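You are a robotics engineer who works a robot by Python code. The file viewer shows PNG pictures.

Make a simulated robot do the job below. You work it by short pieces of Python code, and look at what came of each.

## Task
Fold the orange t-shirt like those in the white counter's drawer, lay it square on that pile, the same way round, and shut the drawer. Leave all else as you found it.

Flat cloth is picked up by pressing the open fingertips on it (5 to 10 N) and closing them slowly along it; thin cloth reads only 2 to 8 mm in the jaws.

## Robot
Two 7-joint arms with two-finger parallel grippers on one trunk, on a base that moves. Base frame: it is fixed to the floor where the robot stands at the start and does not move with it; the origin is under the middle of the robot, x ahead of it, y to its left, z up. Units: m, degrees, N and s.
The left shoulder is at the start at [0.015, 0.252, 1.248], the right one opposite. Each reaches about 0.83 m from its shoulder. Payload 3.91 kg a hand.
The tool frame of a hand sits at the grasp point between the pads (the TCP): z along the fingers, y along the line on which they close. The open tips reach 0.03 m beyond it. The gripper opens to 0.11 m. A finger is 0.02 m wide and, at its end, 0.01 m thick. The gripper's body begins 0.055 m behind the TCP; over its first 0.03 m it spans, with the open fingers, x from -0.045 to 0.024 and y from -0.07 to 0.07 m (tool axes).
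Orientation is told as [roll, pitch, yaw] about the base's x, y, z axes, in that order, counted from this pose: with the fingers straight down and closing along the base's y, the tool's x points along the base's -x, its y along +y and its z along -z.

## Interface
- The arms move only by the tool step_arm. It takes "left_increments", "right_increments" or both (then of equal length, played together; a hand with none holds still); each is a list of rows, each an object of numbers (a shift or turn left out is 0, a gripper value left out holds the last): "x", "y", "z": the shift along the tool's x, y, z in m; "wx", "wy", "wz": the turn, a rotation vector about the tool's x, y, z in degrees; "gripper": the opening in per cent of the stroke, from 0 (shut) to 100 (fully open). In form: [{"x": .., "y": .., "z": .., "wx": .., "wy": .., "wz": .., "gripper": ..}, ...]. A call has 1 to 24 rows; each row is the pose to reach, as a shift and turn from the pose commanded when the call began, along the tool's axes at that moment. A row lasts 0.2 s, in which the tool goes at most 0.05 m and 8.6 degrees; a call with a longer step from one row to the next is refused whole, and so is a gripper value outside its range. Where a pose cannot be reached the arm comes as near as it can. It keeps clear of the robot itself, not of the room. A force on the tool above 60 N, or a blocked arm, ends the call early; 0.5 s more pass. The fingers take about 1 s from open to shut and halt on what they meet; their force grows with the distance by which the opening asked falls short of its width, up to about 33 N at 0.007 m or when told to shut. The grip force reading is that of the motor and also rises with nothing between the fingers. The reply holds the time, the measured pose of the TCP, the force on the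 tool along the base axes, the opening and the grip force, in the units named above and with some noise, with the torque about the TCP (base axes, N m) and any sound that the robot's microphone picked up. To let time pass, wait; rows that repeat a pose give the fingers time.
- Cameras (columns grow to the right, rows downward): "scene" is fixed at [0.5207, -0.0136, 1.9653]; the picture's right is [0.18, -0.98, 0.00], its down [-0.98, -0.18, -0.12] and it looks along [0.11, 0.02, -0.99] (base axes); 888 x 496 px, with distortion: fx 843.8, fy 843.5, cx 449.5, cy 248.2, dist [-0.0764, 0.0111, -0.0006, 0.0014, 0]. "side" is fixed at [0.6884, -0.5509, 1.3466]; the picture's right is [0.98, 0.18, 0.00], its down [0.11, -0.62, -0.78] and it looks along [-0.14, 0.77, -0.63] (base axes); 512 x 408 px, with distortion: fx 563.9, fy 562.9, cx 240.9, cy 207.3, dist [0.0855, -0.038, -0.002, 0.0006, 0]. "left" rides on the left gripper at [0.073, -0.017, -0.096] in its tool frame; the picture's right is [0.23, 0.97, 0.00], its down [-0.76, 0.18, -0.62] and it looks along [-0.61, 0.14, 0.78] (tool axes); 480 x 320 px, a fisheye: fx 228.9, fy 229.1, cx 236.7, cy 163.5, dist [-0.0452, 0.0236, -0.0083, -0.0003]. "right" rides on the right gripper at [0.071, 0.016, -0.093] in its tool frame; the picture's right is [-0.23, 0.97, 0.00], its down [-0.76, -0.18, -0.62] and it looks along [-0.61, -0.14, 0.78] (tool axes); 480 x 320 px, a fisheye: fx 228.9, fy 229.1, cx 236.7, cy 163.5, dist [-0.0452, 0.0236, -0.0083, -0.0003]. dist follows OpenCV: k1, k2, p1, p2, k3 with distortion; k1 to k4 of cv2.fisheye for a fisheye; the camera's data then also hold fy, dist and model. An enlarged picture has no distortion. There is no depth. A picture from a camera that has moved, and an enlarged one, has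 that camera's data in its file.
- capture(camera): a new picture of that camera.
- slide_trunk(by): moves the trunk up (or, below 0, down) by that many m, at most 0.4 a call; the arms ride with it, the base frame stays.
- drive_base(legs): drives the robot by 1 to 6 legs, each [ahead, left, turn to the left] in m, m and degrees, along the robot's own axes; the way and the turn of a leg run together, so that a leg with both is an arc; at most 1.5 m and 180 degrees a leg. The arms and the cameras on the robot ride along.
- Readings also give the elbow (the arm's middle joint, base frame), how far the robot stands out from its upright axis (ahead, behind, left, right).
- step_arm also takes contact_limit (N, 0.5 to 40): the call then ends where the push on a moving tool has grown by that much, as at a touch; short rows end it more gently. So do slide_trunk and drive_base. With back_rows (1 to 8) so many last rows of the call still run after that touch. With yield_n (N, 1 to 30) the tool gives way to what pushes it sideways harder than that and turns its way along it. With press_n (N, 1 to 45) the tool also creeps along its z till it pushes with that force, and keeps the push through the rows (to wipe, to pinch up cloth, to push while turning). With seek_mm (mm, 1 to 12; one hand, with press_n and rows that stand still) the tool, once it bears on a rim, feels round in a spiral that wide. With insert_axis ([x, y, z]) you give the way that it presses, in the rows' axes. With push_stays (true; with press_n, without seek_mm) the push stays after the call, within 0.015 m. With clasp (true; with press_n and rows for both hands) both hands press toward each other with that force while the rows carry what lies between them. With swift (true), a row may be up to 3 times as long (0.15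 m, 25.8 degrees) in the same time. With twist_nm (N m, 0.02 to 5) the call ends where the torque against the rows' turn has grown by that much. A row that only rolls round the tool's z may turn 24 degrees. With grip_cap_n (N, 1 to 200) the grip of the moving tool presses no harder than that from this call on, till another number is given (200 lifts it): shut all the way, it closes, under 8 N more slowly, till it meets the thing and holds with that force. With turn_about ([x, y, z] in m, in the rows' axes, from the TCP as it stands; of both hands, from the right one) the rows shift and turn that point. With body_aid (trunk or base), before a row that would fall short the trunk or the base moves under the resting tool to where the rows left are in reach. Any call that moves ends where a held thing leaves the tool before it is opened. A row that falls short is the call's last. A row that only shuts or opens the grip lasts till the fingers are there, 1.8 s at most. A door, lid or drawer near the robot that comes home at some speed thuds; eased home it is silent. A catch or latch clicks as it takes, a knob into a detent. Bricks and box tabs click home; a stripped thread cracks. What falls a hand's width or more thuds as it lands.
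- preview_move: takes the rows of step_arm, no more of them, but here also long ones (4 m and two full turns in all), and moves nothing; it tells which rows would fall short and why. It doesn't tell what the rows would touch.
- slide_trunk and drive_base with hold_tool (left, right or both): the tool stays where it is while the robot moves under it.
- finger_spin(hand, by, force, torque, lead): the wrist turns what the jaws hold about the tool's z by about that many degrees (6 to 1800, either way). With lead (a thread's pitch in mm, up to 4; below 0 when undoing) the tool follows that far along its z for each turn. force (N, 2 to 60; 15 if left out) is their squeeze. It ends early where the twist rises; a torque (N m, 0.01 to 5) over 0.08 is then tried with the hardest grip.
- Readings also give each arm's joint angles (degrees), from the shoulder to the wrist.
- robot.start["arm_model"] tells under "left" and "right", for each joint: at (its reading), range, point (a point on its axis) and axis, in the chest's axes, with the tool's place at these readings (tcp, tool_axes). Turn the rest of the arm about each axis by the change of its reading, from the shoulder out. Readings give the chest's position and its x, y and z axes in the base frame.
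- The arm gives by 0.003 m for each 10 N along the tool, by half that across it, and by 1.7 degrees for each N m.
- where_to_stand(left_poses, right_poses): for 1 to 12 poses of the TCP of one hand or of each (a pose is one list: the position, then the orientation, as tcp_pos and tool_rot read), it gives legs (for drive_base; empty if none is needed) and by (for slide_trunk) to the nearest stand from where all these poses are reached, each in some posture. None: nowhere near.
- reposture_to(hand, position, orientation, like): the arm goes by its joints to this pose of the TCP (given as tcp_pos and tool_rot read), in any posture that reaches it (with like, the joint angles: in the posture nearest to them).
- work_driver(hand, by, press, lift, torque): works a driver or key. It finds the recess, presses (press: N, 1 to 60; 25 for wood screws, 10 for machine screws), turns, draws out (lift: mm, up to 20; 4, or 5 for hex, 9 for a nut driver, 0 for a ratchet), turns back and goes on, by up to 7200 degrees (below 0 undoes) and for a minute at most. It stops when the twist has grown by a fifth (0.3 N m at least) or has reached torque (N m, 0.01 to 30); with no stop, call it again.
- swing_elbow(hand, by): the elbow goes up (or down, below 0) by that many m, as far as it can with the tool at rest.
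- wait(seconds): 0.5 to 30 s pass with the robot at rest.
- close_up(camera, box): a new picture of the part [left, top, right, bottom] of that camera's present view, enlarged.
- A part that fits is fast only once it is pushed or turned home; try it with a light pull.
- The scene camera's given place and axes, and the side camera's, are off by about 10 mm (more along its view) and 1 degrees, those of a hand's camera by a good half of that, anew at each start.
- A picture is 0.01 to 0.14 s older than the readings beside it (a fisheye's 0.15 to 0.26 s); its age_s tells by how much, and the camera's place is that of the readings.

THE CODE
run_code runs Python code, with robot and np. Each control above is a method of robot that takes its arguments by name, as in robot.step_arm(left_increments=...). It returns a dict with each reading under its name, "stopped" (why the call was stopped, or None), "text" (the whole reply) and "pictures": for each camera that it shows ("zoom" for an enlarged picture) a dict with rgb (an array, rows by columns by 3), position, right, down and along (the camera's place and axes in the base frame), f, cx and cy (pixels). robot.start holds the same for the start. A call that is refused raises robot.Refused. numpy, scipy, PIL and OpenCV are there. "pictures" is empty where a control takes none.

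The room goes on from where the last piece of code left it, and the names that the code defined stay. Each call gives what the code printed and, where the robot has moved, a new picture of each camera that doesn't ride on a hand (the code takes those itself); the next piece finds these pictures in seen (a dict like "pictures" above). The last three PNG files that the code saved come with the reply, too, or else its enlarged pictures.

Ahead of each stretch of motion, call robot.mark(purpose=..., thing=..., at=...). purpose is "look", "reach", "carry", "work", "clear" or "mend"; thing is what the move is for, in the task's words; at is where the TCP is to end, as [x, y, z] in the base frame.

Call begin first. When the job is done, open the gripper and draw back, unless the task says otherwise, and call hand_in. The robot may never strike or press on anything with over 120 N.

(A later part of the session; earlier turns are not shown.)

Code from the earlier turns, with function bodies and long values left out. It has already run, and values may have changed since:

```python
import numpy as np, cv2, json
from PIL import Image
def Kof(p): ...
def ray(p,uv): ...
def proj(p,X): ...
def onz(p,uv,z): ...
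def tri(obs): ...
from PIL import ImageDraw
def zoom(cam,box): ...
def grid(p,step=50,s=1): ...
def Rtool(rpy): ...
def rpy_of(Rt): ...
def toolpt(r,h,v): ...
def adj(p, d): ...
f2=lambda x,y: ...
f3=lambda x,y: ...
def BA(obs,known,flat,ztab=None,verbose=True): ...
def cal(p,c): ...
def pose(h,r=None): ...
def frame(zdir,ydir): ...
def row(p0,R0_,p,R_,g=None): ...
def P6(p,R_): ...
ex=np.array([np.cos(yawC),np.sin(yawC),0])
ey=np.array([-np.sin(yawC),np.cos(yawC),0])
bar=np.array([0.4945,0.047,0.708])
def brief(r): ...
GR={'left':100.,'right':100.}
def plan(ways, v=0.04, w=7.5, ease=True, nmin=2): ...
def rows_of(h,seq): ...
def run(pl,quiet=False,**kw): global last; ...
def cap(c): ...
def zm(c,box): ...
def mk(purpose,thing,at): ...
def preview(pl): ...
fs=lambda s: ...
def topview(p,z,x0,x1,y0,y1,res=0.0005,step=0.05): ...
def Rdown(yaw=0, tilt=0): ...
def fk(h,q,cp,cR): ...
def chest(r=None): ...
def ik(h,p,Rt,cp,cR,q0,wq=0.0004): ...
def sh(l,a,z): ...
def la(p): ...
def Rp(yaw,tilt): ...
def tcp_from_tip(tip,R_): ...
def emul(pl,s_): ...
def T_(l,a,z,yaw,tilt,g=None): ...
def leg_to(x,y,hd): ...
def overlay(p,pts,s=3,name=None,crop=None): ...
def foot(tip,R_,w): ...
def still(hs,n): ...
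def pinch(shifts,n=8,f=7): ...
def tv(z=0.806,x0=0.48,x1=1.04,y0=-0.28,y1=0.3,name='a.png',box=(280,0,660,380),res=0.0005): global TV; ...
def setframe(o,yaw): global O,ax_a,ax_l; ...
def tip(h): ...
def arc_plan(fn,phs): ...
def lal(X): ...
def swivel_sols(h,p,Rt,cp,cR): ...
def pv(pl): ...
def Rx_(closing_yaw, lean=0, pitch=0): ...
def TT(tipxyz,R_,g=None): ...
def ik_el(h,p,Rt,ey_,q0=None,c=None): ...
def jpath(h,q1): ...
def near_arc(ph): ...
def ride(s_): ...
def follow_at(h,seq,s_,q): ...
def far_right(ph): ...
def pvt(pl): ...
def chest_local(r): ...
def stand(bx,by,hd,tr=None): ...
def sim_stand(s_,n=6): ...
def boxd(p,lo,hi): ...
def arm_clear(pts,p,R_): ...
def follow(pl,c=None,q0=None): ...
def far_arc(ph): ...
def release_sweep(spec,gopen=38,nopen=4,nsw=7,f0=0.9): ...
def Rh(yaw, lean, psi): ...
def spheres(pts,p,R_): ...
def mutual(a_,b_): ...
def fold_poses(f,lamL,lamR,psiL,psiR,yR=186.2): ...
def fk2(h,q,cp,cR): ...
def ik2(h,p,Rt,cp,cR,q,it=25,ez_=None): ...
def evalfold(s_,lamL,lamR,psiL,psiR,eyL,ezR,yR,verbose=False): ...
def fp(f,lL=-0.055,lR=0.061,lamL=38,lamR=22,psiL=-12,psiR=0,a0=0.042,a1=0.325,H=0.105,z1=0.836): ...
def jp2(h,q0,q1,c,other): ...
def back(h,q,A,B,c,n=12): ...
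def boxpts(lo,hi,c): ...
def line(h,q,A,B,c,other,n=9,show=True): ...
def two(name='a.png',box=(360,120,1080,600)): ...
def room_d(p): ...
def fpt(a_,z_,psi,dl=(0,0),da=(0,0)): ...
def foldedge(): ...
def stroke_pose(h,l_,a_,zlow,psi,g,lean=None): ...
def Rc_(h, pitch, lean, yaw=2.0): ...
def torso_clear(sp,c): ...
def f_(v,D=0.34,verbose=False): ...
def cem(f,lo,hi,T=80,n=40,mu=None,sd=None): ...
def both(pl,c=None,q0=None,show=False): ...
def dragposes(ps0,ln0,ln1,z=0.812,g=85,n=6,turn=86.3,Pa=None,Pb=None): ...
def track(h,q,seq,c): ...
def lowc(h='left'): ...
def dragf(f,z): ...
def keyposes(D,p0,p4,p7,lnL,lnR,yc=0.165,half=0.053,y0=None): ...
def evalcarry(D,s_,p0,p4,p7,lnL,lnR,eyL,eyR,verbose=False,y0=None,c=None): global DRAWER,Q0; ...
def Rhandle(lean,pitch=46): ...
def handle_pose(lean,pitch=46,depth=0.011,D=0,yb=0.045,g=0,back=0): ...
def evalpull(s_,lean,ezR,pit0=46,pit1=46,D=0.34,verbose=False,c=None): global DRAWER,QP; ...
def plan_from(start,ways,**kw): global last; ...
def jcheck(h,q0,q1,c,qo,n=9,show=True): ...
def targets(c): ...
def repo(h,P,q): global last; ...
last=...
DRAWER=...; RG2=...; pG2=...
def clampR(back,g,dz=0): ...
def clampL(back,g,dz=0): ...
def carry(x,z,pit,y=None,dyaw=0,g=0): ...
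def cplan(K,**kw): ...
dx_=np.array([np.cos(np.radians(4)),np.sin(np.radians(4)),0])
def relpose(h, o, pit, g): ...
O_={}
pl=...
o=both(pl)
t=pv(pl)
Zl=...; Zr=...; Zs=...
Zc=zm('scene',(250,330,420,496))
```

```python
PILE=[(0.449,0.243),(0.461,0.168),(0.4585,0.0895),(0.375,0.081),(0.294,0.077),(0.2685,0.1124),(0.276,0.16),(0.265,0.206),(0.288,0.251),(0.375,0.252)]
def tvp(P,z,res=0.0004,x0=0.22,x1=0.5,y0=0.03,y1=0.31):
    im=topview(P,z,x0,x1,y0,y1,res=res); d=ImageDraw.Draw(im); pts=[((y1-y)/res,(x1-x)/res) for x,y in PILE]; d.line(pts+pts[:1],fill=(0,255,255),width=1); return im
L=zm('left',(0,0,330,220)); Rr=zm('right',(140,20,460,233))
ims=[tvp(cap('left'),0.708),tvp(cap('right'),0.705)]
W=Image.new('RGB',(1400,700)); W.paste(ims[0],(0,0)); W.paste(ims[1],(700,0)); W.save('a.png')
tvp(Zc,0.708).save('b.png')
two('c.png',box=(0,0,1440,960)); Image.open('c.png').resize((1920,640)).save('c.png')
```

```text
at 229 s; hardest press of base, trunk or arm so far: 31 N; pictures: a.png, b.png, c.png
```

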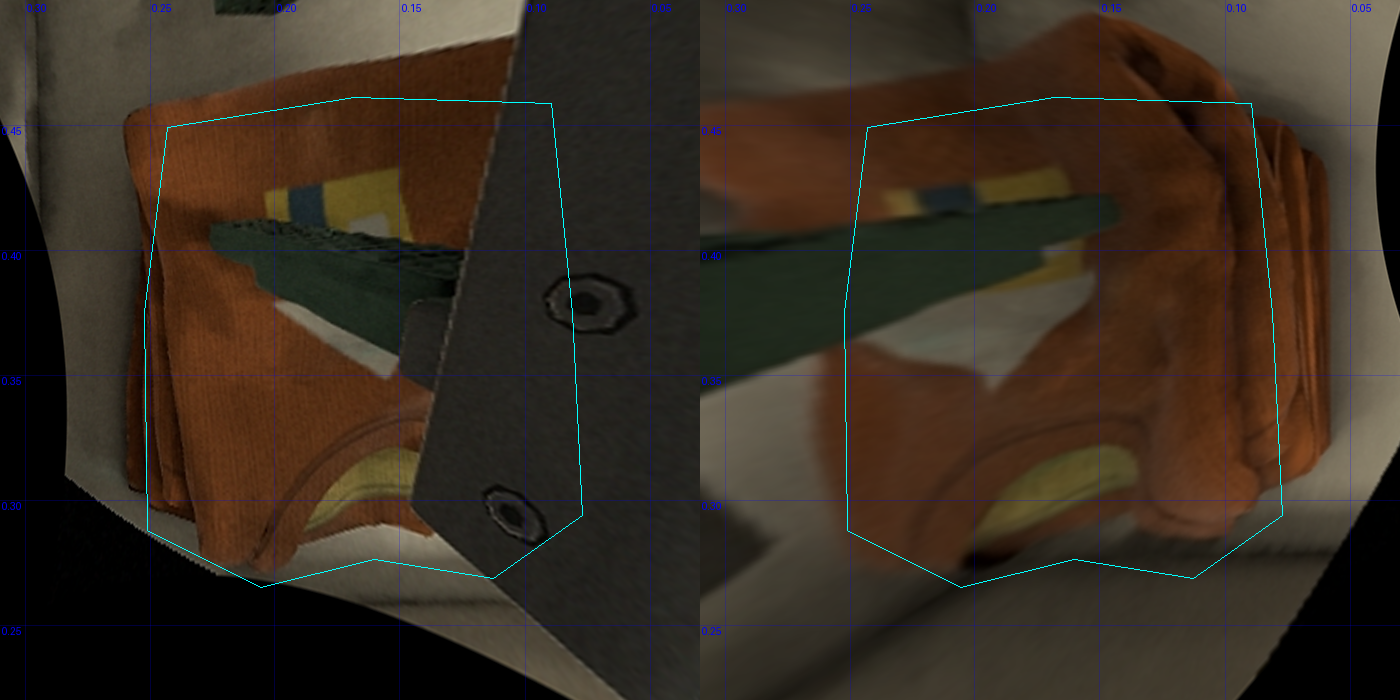

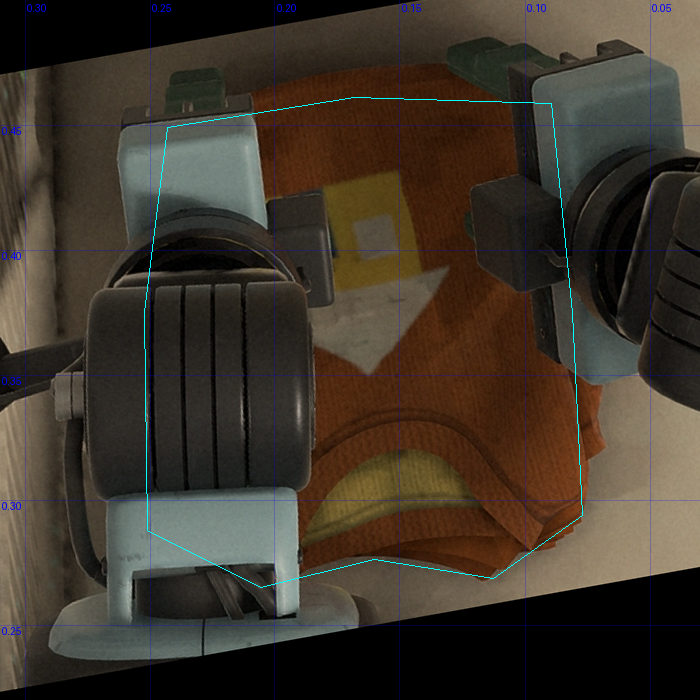

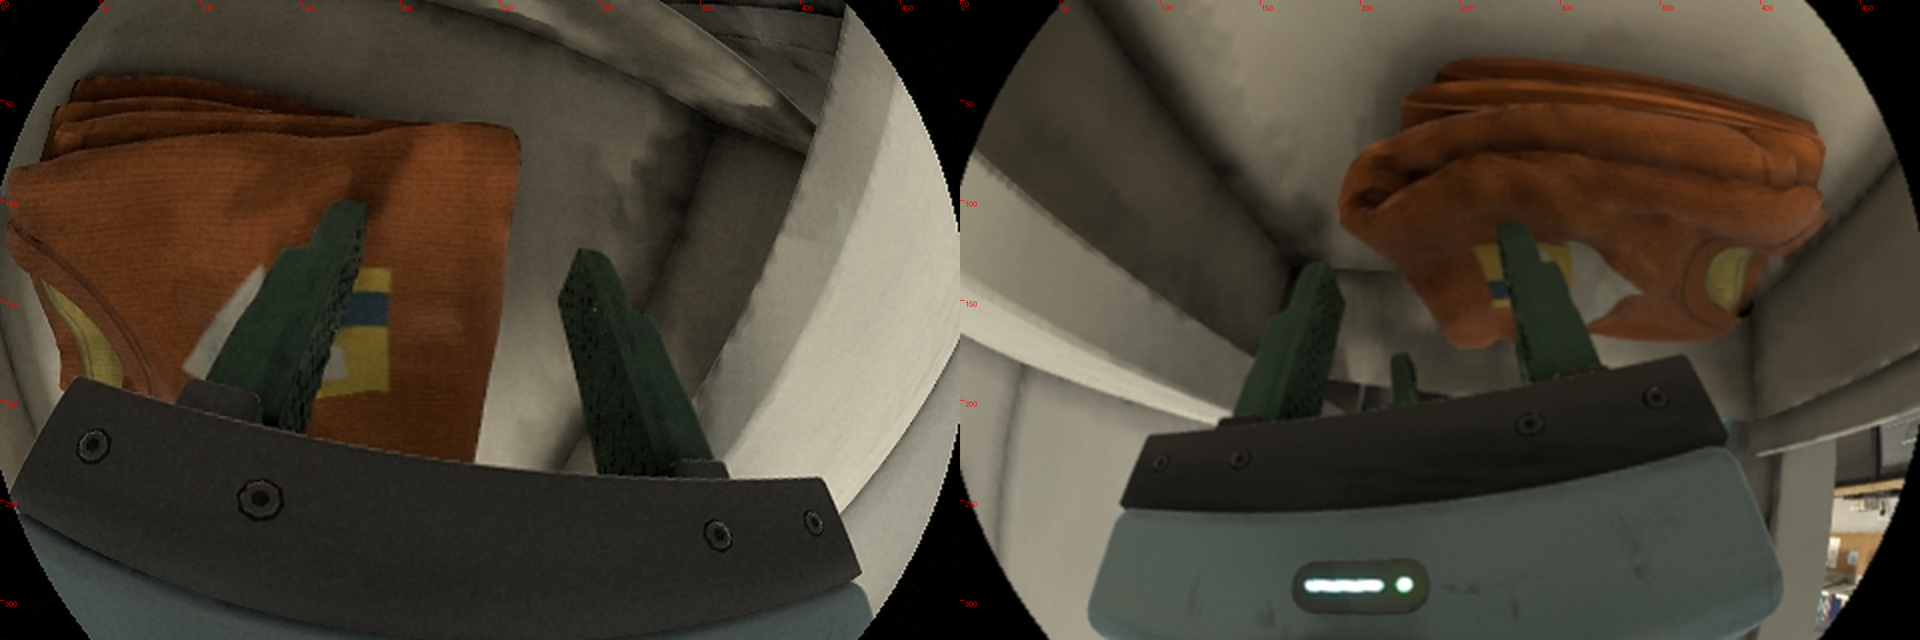

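```python
def presspose(h,xy,zlow,dy=0,g=0):
    R_=Rc_('left',17,8.7,yaw=4+dy) if h=='left' else Rc_('right',26,27,yaw=4+dy)
    cs=[sx*0.01*R_[:,0]+sy*0.01*R_[:,1] for sx in (-1,1) for sy in (-1,1)]; cx=min(cs,key=lambda v:v[2])
    return TT(np.array([xy[0],xy[1],zlow])-cx,R_,g)
A_=np.array([0.441,0.117]); B_=np.array([0.315,0.208])
wl=[presspose('left',(0.40,0.213),0.742,g=30),presspose('left',(0.335,0.209),0.74,g=4),presspose('left',B_,0.725),presspose('left',B_,0.700)]
wr=[presspose('right',A_+[-0.003,-0.002],0.742,g=30),presspose('right',A_,0.742,g=4),presspose('right',A_,0.727),presspose('right',A_,0.700)]
pl=plan({'left':wl,'right':wr},v=0.016); o=both(pl); t=pv(pl); print(t)
for h,P in (('left',wl[-1]),('right',wr[-1])):
    body=np.array([P[0]+P[1]@np.array([x,y,z]) for x in (-0.045,0.024) for y in (-0.07,0.07) for z in (-0.055,-0.085)]); print(h,body[body[:,0].argmax()].round(3),body[body[:,0].argmin()].round(3))
if o['ok'] and t=='ok':
    mk('work','orange t-shirt (square it on the pile)',wr[-1][0]); run(pl)
    Zs=zm('side',(40,160,220,300)); grid(Zs,s=2).save('a.png'); two('c.png',box=(0,0,1440,960)); Image.open('c.png').resize((1920,640)).save('c.png')
    Zc=zm('scene',(250,330,420,496)); tvp(Zc,0.708).save('b.png')
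```

```text
left q6 -88..-76 q4 53..85 q2 min -6 elbow y 0.177..0.183 z min 0.897 clear (np.float64(0.011), 'drawerfront#12') at row 10 err 0.0000 end q [ 38.   2. -22.  82.  -2. -82. -84.]
right q6 -39..-32 q4 53..64 q2 min 5 elbow y -0.257..-0.237 z min 1.026 clear (np.float64(0.033), 'counter#12') at row 10 err 0.0000 end q [ 78.   5. -97.  53.  44. -32.  -7.]
mutual/torsoL/torsoR [0.032 0.089 0.157] [ 2 10 10] rows 11
ok
left [0.372 0.164 0.799] [0.222 0.218 0.796]
right [0.486 0.069 0.797] [0.332 0.106 0.788]
at 229 s; hardest press of base, trunk or arm so far: 31 N; pictures: scene, side
```

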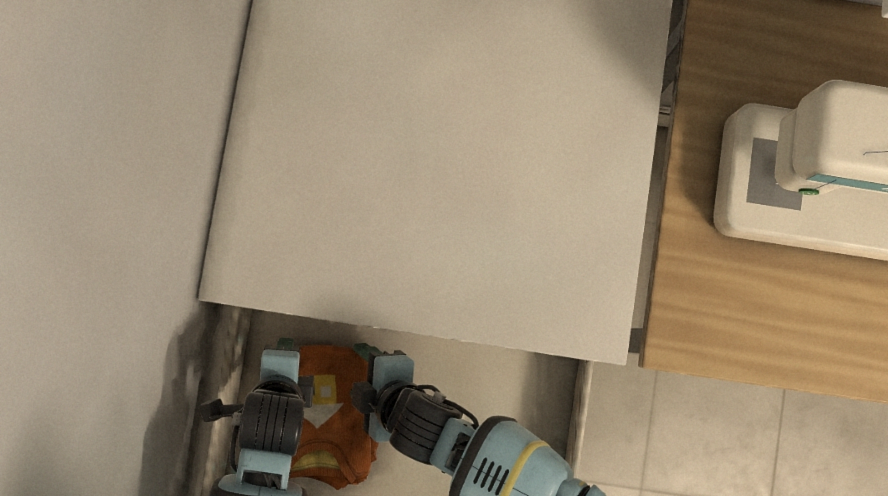

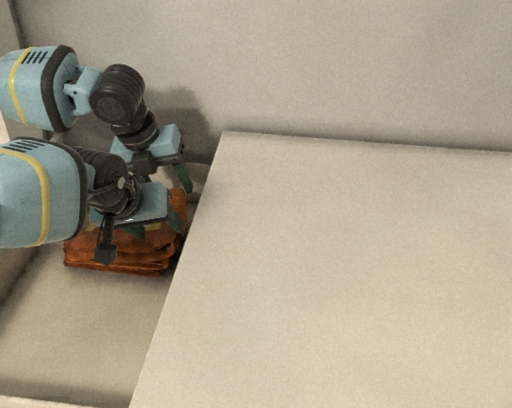

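```python
def presspose(h,xy,zlow,dy=0,g=0):
    R_=Rc_('left',9,7,yaw=4+dy) if h=='left' else Rc_('right',26,27,yaw=4+dy)
    cs=[sx*0.01*R_[:,0]+sy*0.01*R_[:,1] for sx in (-1,1) for sy in (-1,1)]; cx=min(cs,key=lambda v:v[2])
    return TT(np.array([xy[0],xy[1],zlow])-cx,R_,g)
B_=np.array([0.322,0.207])
wl=[presspose('left',(0.40,0.213),0.742,g=30),presspose('left',(0.34,0.209),0.74,g=4),presspose('left',B_,0.725),presspose('left',B_,0.700)]
pl=plan({'left':wl,'right':wr},v=0.016); o=both(pl); t=pv(pl); print(t)
if o['ok'] and t=='ok':
    mk('work','orange t-shirt (square it on the pile)',wr[-1][0]); run(pl)
    Zs=zm('side',(40,160,220,300)); grid(Zs,s=2).save('a.png'); two('c.png',box=(0,0,1440,960)); Image.open('c.png').resize((1920,640)).save('c.png')
    Zc=zm('scene',(250,330,420,496)); tvp(Zc,0.708).save('b.png')
```

```text
left q6 -93..-77 q4 50..76 q2 min -6 elbow y 0.177..0.184 z min 0.915 clear (np.float64(0.033), 'drawerfront#12') at row 9 err 0.0000 end q [ 44.  -1. -21.  72.   1. -88. -86.]
right q6 -39..-33 q4 53..64 q2 min 5 elbow y -0.257..-0.237 z min 1.026 clear (np.float64(0.033), 'counter#12') at row 9 err 0.0000 end q [ 77.   5. -97.  53.  43. -33.  -7.]
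mutual/torsoL/torsoR [0.034 0.098 0.157] [2 9 9] rows 10
ok
t=231.0 stopped=None
 left: p=[0.3258, 0.2132, 0.7336] rot=[9.3, 6.9, -84.7] F=[-0.1, 0.5, 3.7] w=0.0 gf=25.9 q=[43.9, -1.0, -20.5, 72.9, 0.2, -87.8, -86.5] el=[-0.011, 0.1789, 0.9141]
 right: p=[0.4358, 0.1117, 0.7334] rot=[-29.1, -23.8, 106.6] F=[-0.2, 0.2, 2.0] w=0.0 gf=25.6 q=[78.7, 5.4, -99.2, 54.1, 43.1, -32.2, -4.3] el=[0.277, -0.235, 1.031]
 base=[-0.1211, -0.1182, 21.0] out=[0.62, 0.28, 0.31, 0.33] chest=[-0.0992, -0.1076, 1.2099] trunk=[-0.46, 0.055]
 left joints allow a turn about the tool's z of: [120.0, -70.0] | right joints allow a turn about the tool's z of: [230.0, -210.0] | hardest press of base, trunk or arm so far: 31 N | stops so far: 3
at 231 s; hardest press of base, trunk or arm so far: 31 N; pictures: scene, side, a.png, c.png, b.png
```

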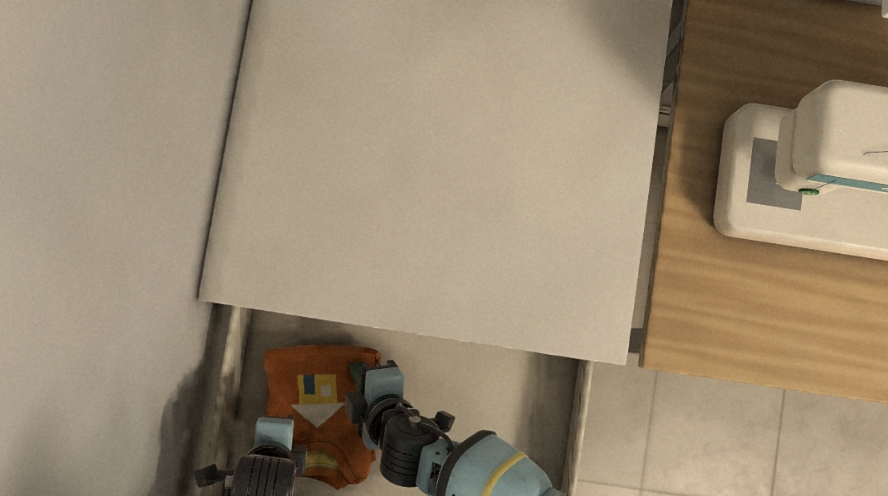

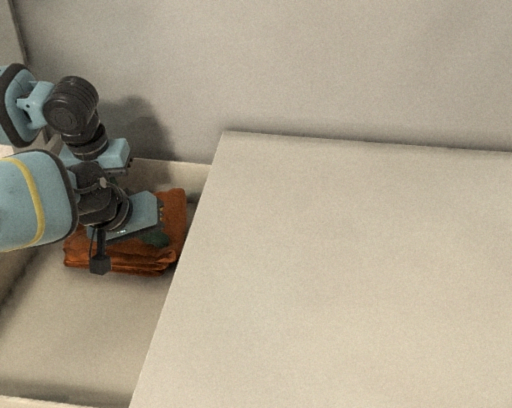

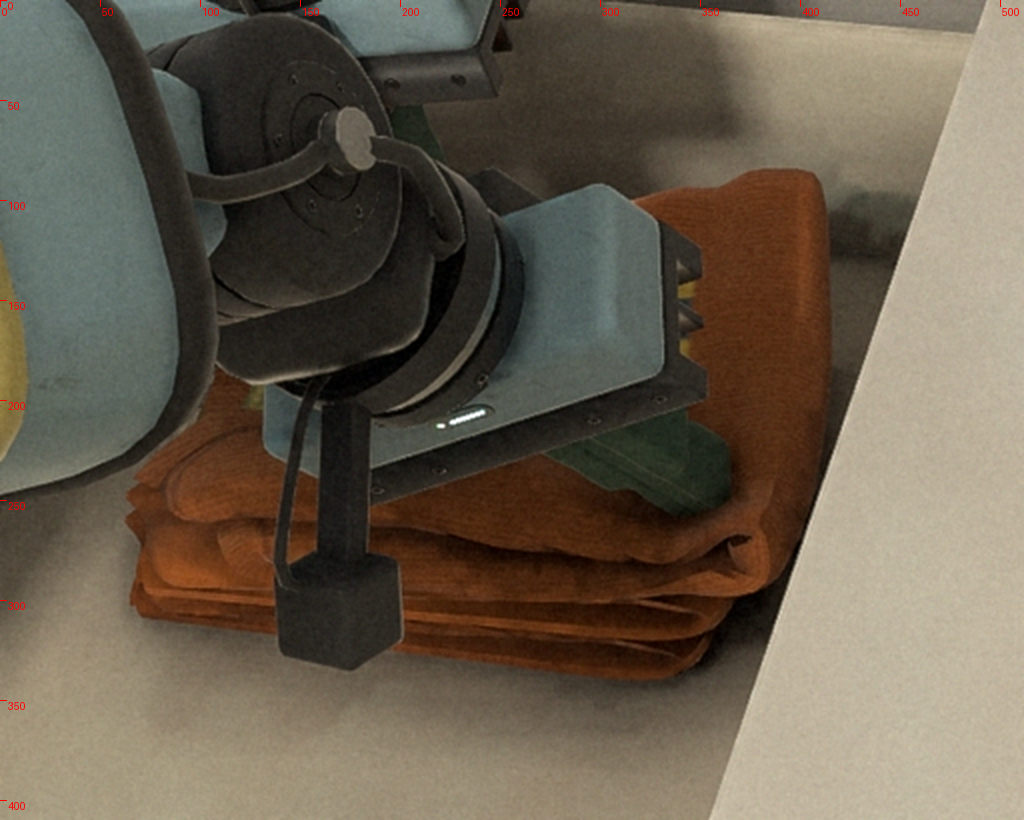

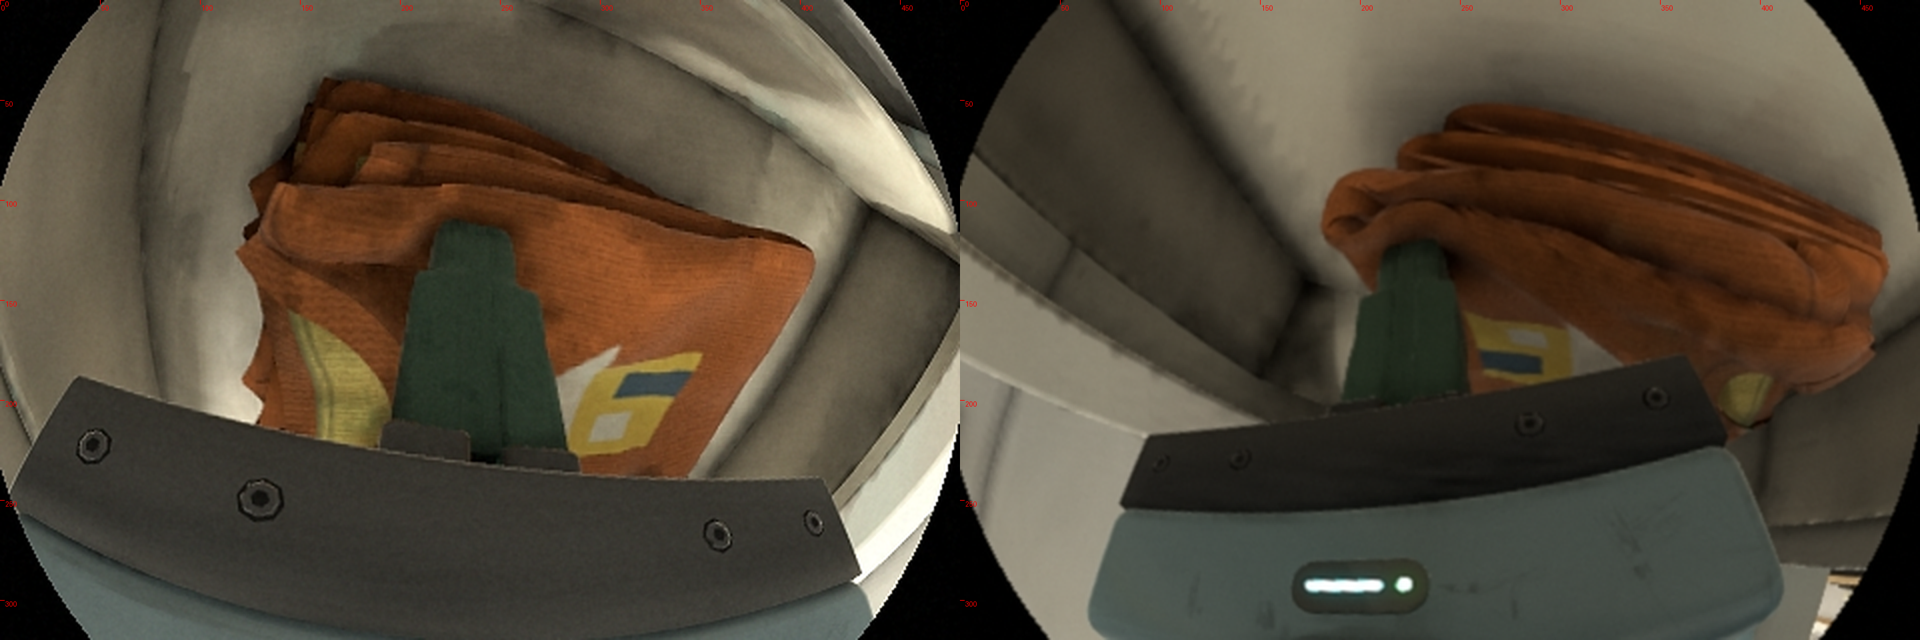

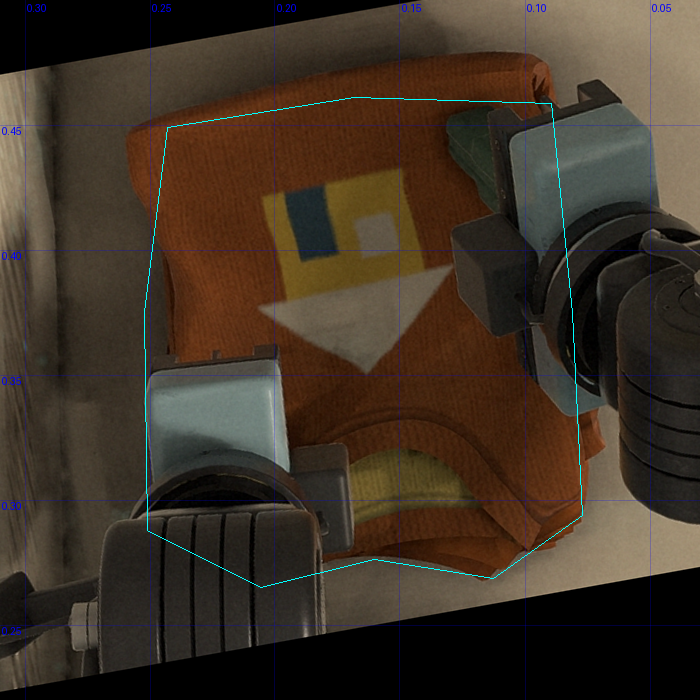

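```python
mv={'right':np.array([-0.017,-0.0114,-0.0005]),'left':np.array([-0.0024,0.005,0.0])}
pl={h:[(pose(h)[0]+mv[h]*f,pose(h)[1],0) for f in (0.12,0.32,0.55,0.78,0.94,1.0)] for h in mv}
o=both(pl)
if o['ok']:
    run(pl)
    Zs=zm('side',(40,160,220,300)); grid(Zs,s=2).save('a.png'); two('c.png',box=(0,0,1440,960)); Image.open('c.png').resize((1920,640)).save('c.png')
    Zc=zm('scene',(250,330,420,496)); tvp(Zc,0.708).save('b.png')
```

```text
right q6 -35..-33 q4 55..62 q2 min 6 elbow y -0.256..-0.238 z min 1.027 clear (np.float64(0.037), 'counter#12') at row 0 err 0.0000 end q [ 78.   9. -99.  62.  37. -35.   1.]
left q6 -88..-88 q4 73..73 q2 min -1 elbow y 0.179..0.181 z min 0.913 clear (np.float64(0.03), 'drawerfront#12') at row 4 err 0.0000 end q [ 44.  -0. -20.  73.   1. -88. -87.]
mutual/torsoL/torsoR [0.062 0.097 0.159] [0 0 0] rows 6
t=232.6 stopped=None
 left: p=[0.324, 0.2177, 0.734] rot=[9.3, 6.7, -84.7] F=[1.1, -1.4, 3.0] w=0.0 gf=25.9 q=[43.7, -0.4, -20.2, 73.6, 0.7, -88.0, -86.9] el=[-0.013, 0.182, 0.913]
 right: p=[0.4195, 0.1004, 0.7325] rot=[-29.2, -23.8, 106.6] F=[1.3, 1.2, 2.6] w=0.0 gf=25.9 q=[77.6, 8.8, -98.5, 61.4, 36.9, -35.0, 1.0] el=[0.28, -0.2551, 1.0259]
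 base=[-0.1211, -0.1182, 21.0] out=[0.6, 0.28, 0.31, 0.35] chest=[-0.0988, -0.1074, 1.2097] trunk=[-0.46, 0.055]
 left joints allow a turn about the tool's z of: [120.0, -70.0] | right joints allow a turn about the tool's z of: [220.0, -220.0] | hardest press of base, trunk or arm so far: 31 N | stops so far: 3
at 233 s; hardest press of base, trunk or arm so far: 31 N; pictures: scene, side, a.png, c.png, b.png
```

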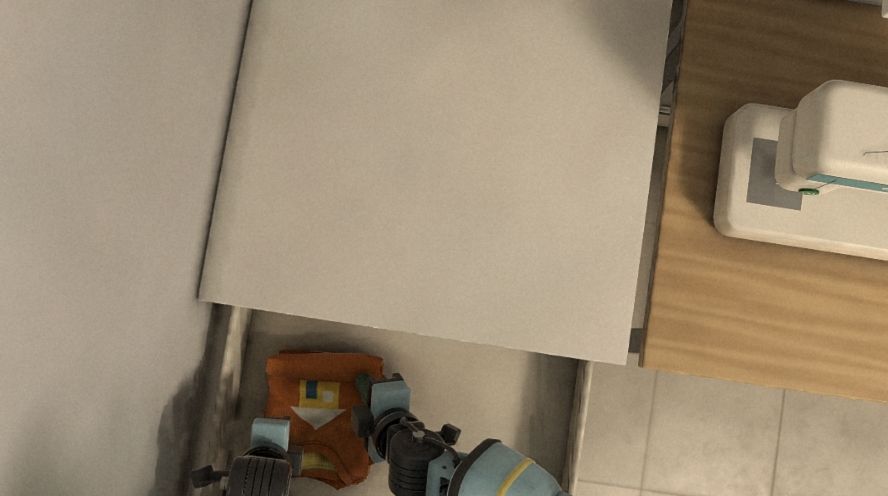

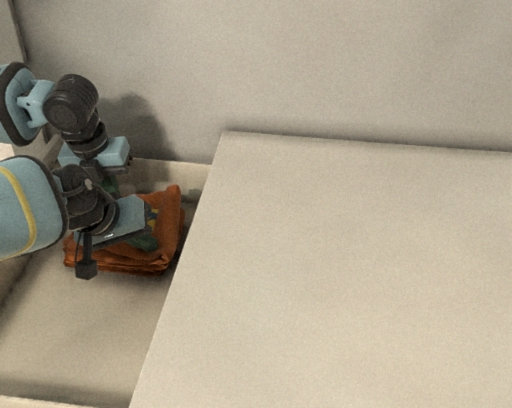

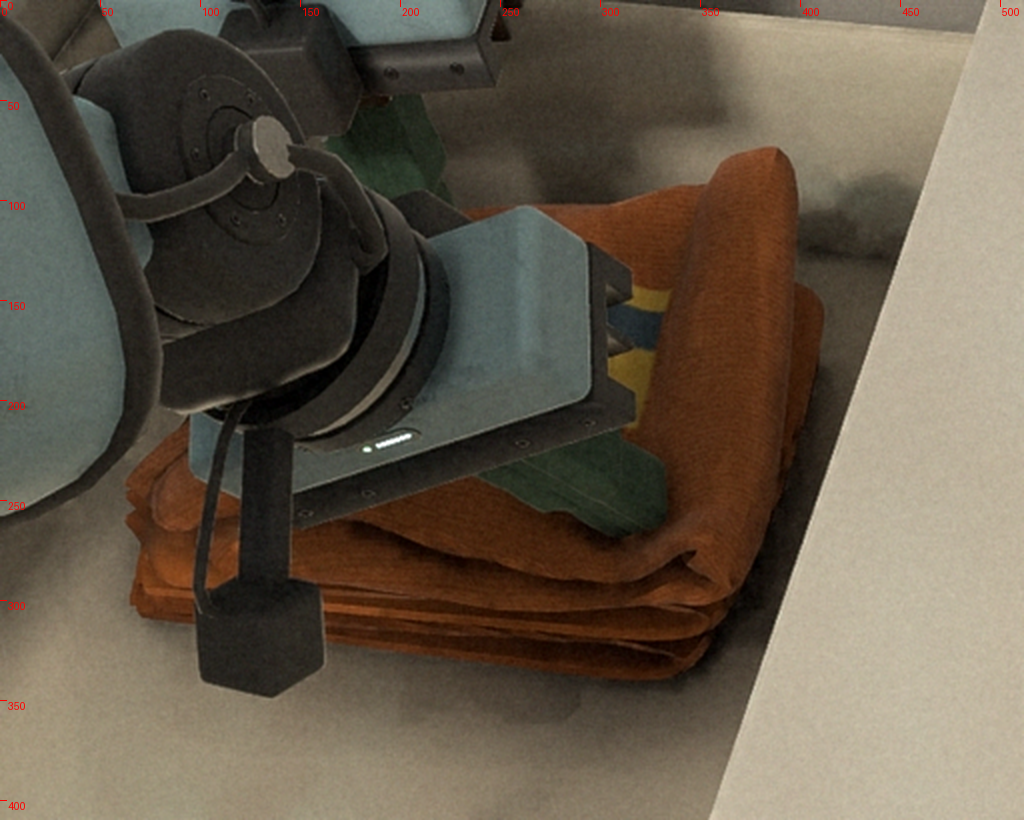

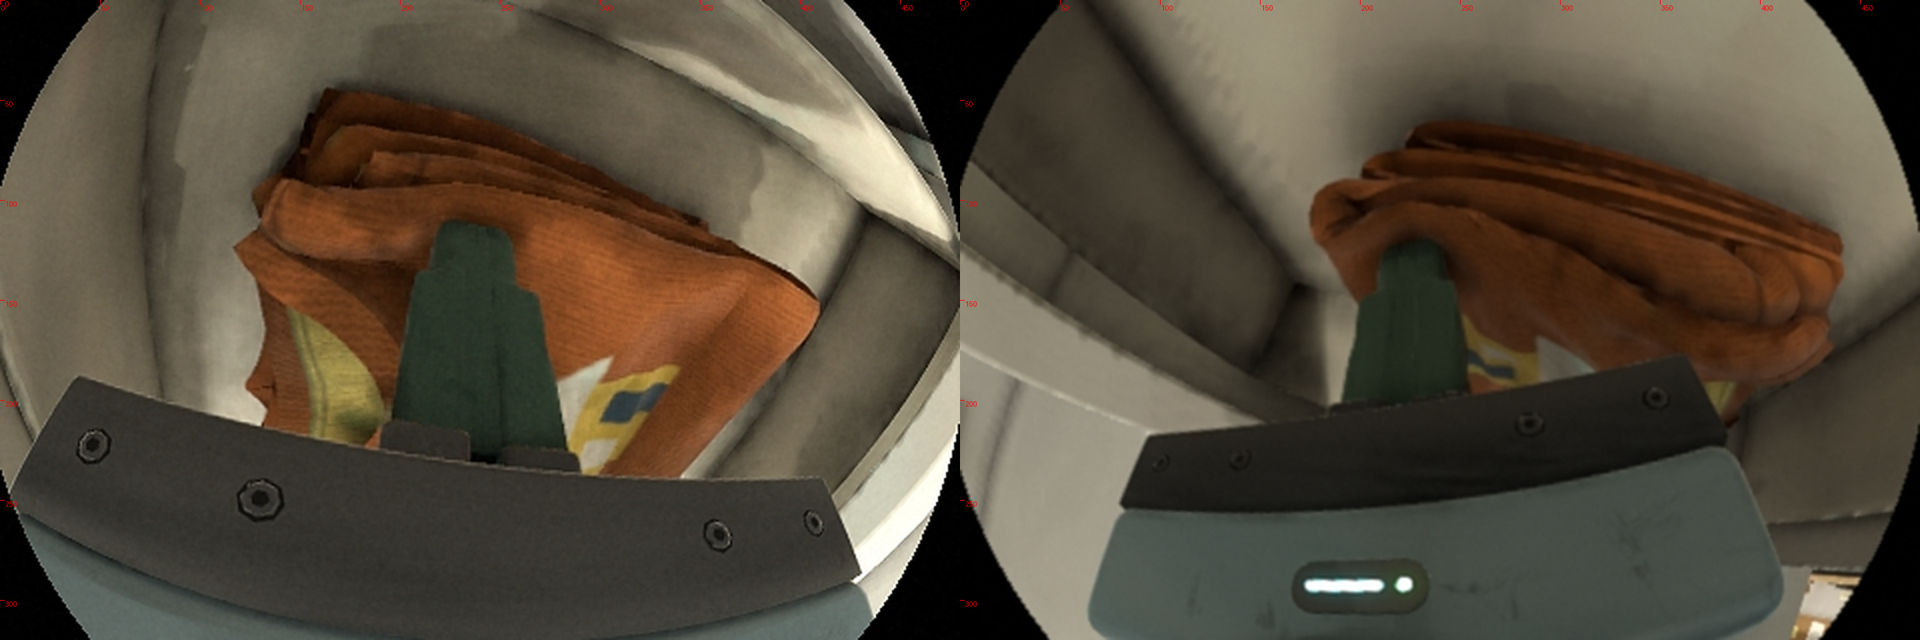

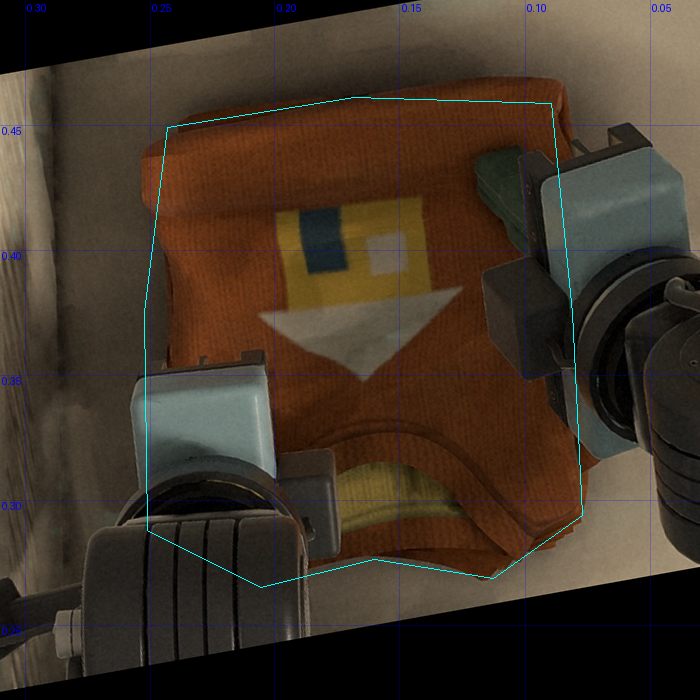

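```python
pr=pose('right'); 
wl=[presspose('left',(0.321,0.212),0.728),presspose('left',(0.345,0.214),0.75),presspose('left',(0.40,0.218),0.762)]
wr=[(pr[0]+[0,0,0.022],pr[1],0),(pr[0]+[-0.002,-0.004,0.04],pr[1],0),(pr[0]+[-0.004,-0.012,0.05],pr[1],0)]
pl=plan({'left':wl,'right':wr},v=0.018); o=both(pl)
if o['ok']:
    mk('work','orange t-shirt (smooth the fold on the pile)',wl[-1][0]); run(pl,quiet=True)
    Zs=zm('side',(40,160,220,300)); grid(Zs,s=2).save('a.png'); two('c.png',box=(0,0,1440,960)); Image.open('c.png').resize((1920,640)).save('c.png')
    Zc=zm('scene',(250,330,420,496)); tvp(Zc,0.708).save('b.png')
```

```text
left q6 -94..-88 q4 55..77 q2 min -5 elbow y 0.182..0.185 z min 0.913 clear (np.float64(0.034), 'wall#10') at row 7 err 0.0000 end q [ 61.  -5. -19.  55.   2. -88. -88.]
right q6 -42..-36 q4 63..75 q2 min 9 elbow y -0.285..-0.258 z min 1.029 clear (np.float64(0.052), 'counter#12') at row 0 err 0.0000 end q [ 82.  15. -97.  75.  37. -42.   4.]
mutual/torsoL/torsoR [0.055 0.099 0.168] [4 0 0] rows 8
at 235 s; hardest press of base, trunk or arm so far: 31 N; pictures: scene, side, a.png, c.png, b.png
```

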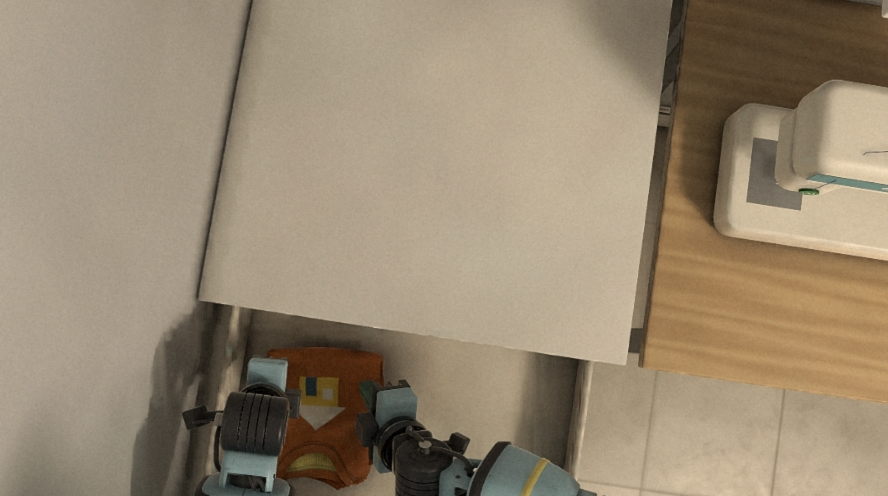

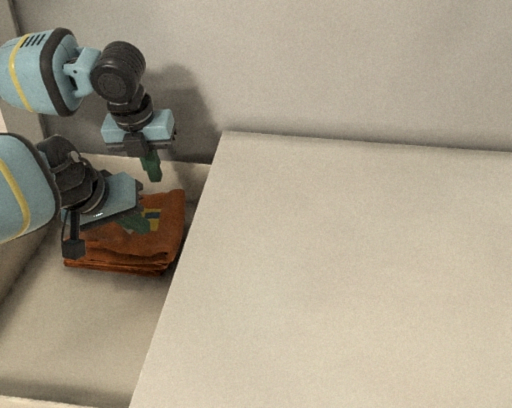

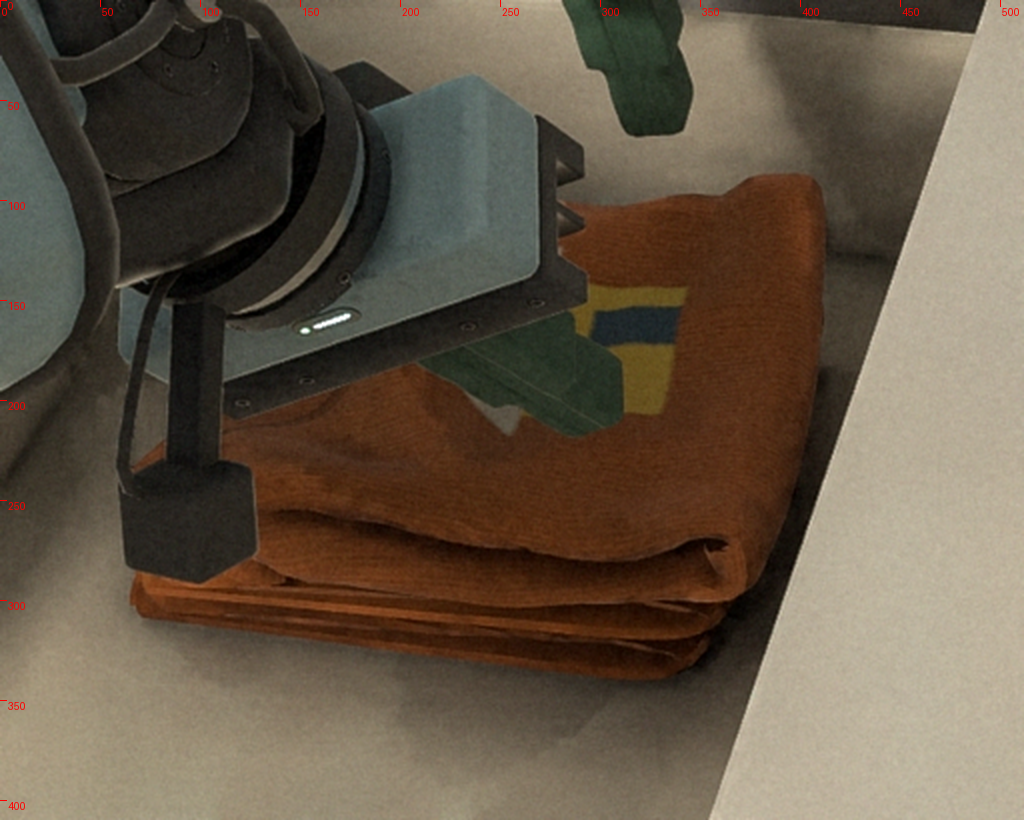

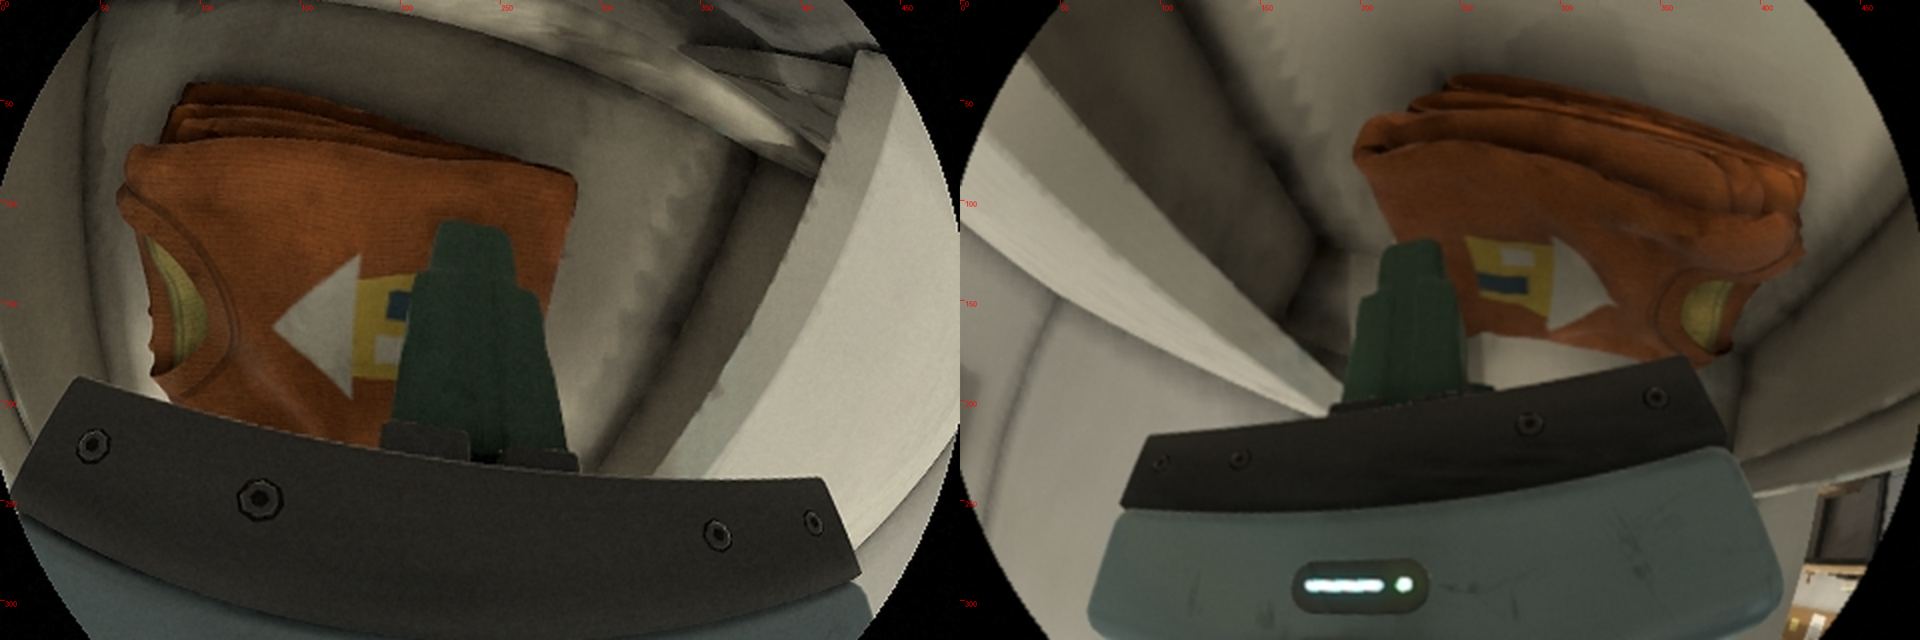

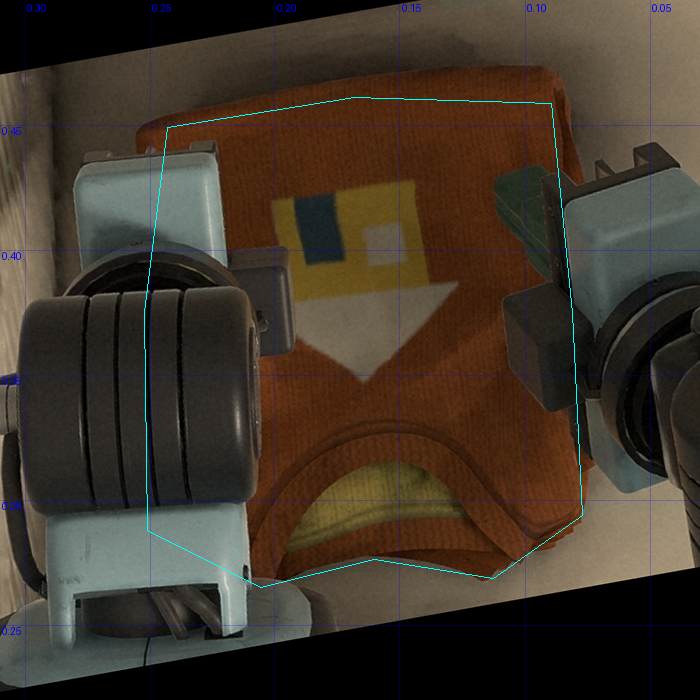

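```python
pH=pG2-ex*DRAWER; tH=pH+0.03*RG2[:,2]; t0=tH-RG2[:,2]*0.022
wr=[TT((0.40,0.085,0.815),Rc_('right',32,28),10),TT((0.30,0.06,0.85),Rc_('right',40,28),22),TT((0.18,0.042,0.828),Rc_('right',44,28),24),TT(t0+[0.002,0,0.055],Rc_('right',46,28),24),TT(t0,RG2,24)]
wl=[TT((0.39,0.215,0.825),Rc_('left',20,8),15),TT((0.32,0.21,0.865),Rc_('left',30,8),35),TT((0.26,0.205,0.88),Rc_('left',36,8),55),TT((0.24,0.205,0.88),Rc_('left',38,8),70),TT((0.235,0.205,0.88),Rc_('left',38,8),80)]
pl=plan({'left':wl,'right':wr},v=0.035); o=both(pl,show=True); t=pv(pl); print(t)
push={'right':[(pH+ex*d,RG2,0) for d in np.linspace(0,DRAWER,10)]}
o2=both(push,q0={'left':o['left'][-1,:7],'right':o['right'][-1,:7]})
if o['ok'] and t=='ok':
    mk('reach','drawer handle',pH); run(pl)
    Zs=zm('side',(40,160,220,300)); grid(Zs,s=2).save('a.png'); Zc=zm('scene',(250,330,420,496)); tvp(Zc,0.708,res=0.0003).save('b.png')
    overlay(cap('right'),[(bar-ex*DRAWER+ey*s,(255,0,0)) for s in (-0.04,0,0.04)],s=3,name='c.png')
```

```text
left q6 -97..-90 q4 62..132 q2 min -4 elbow y 0.185..0.190 z min 0.874 clear (np.float64(0.039), 'wall#10') at row 0 err 0.0000 end q [ 21.   9. -19. 132.  -1. -94. -84.]
right q6 -97..-45 q4 79..123 q2 min 7 elbow y -0.333..-0.279 z min 0.933 clear (np.float64(0.055), 'drawerfront#12') at row 13 err 0.0000 end q [  58.    7. -121.  100.  -26.  -93.   39.]
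mutual/torsoL/torsoR [0.062 0.081 0.032] [ 0 11 10] rows 14
[[ 58.67  -4.36 -20.11  61.8    1.6  -89.9  -87.16   0.06   0.18   0.97]
 [ 48.92  -1.05 -20.86  87.83   0.76 -94.86 -86.65   0.01   0.19   0.93]
 [ 40.7    2.07 -20.52 104.8    0.41 -97.35 -86.06  -0.03   0.19   0.9 ]
 [ 33.91   4.52 -20.16 116.35   0.03 -97.48 -85.49  -0.07   0.19   0.89]
 [ 28.32   6.46 -19.83 124.59  -0.37 -96.82 -84.97  -0.1    0.19   0.88]
 [ 22.94   8.43 -19.2  130.39  -0.58 -94.4  -84.53  -0.14   0.19   0.88]
 [ 21.02   9.14 -18.92 132.28  -0.61 -93.6  -84.4   -0.15   0.19   0.87]]
[[  81.85   16.78  -95.96   79.24   34.53  -45.25    5.25    0.3    -0.3     1.05]
 [  82.17   22.19  -94.63   97.36   23.06  -57.93   14.54    0.31   -0.33    1.06]
 [  80.12   23.    -96.24  111.29   13.4   -71.27   20.75    0.3    -0.33    1.05]
 [  76.15   20.13 -100.03  119.57    4.36  -83.35   25.07    0.29   -0.32    1.02]
 [  70.76   15.01 -105.53  122.78   -4.39  -93.48   28.24    0.27   -0.3     0.99]
 [  64.61   11.77 -113.01  118.45  -14.09  -96.     32.24    0.24   -0.29    0.96]
 [  59.04    8.05 -119.65  104.18  -23.75  -93.82   37.42    0.21   -0.28    0.94]]
ok
right q6 -90..-38 q4 59..96 q2 min 6 elbow y -0.301..-0.274 z min 0.935 clear (np.float64(-0.036), 'drawerfront#9') at row 4 err 0.0000 end q [  77.   12. -113.   59.  -15.  -38.   44.]
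mutual/torsoL/torsoR [0.174 0.081 0.06 ] [0 0 0] rows 10
t=237.8 stopped=None
 left: p=[0.2164, 0.2012, 0.9029] rot=[38.5, 6.2, -83.3] F=[0.3, 0.0, 0.3] w=0.0878 gf=0.0 q=[20.5, 8.6, -18.2, 132.4, -0.5, -93.2, -85.4] el=[-0.151, 0.1861, 0.8739]
 right: p=[0.126, 0.0181, 0.7278] rot=[-57.5, -16.1, 114.5] F=[-0.5, 0.0, -0.2] w=0.027 gf=0.0 q=[58.4, 6.3, -122.1, 99.6, -25.3, -93.6, 40.0] el=[0.1991, -0.2748, 0.9351]
 base=[-0.1211, -0.1182, 21.0] out=[0.49, 0.28, 0.36, 0.33] chest=[-0.0987, -0.1071, 1.2098] trunk=[-0.46, 0.055]
 left joints allow a turn about the tool's z of: [200.0, -30.0] | right joints allow a turn about the tool's z of: [170.0, -240.0] | hardest press of base, trunk or arm so far: 31 N | stops so far: 3
at 238 s; hardest press of base, trunk or arm so far: 31 N; pictures: scene, side, a.png, b.png, c.png
```

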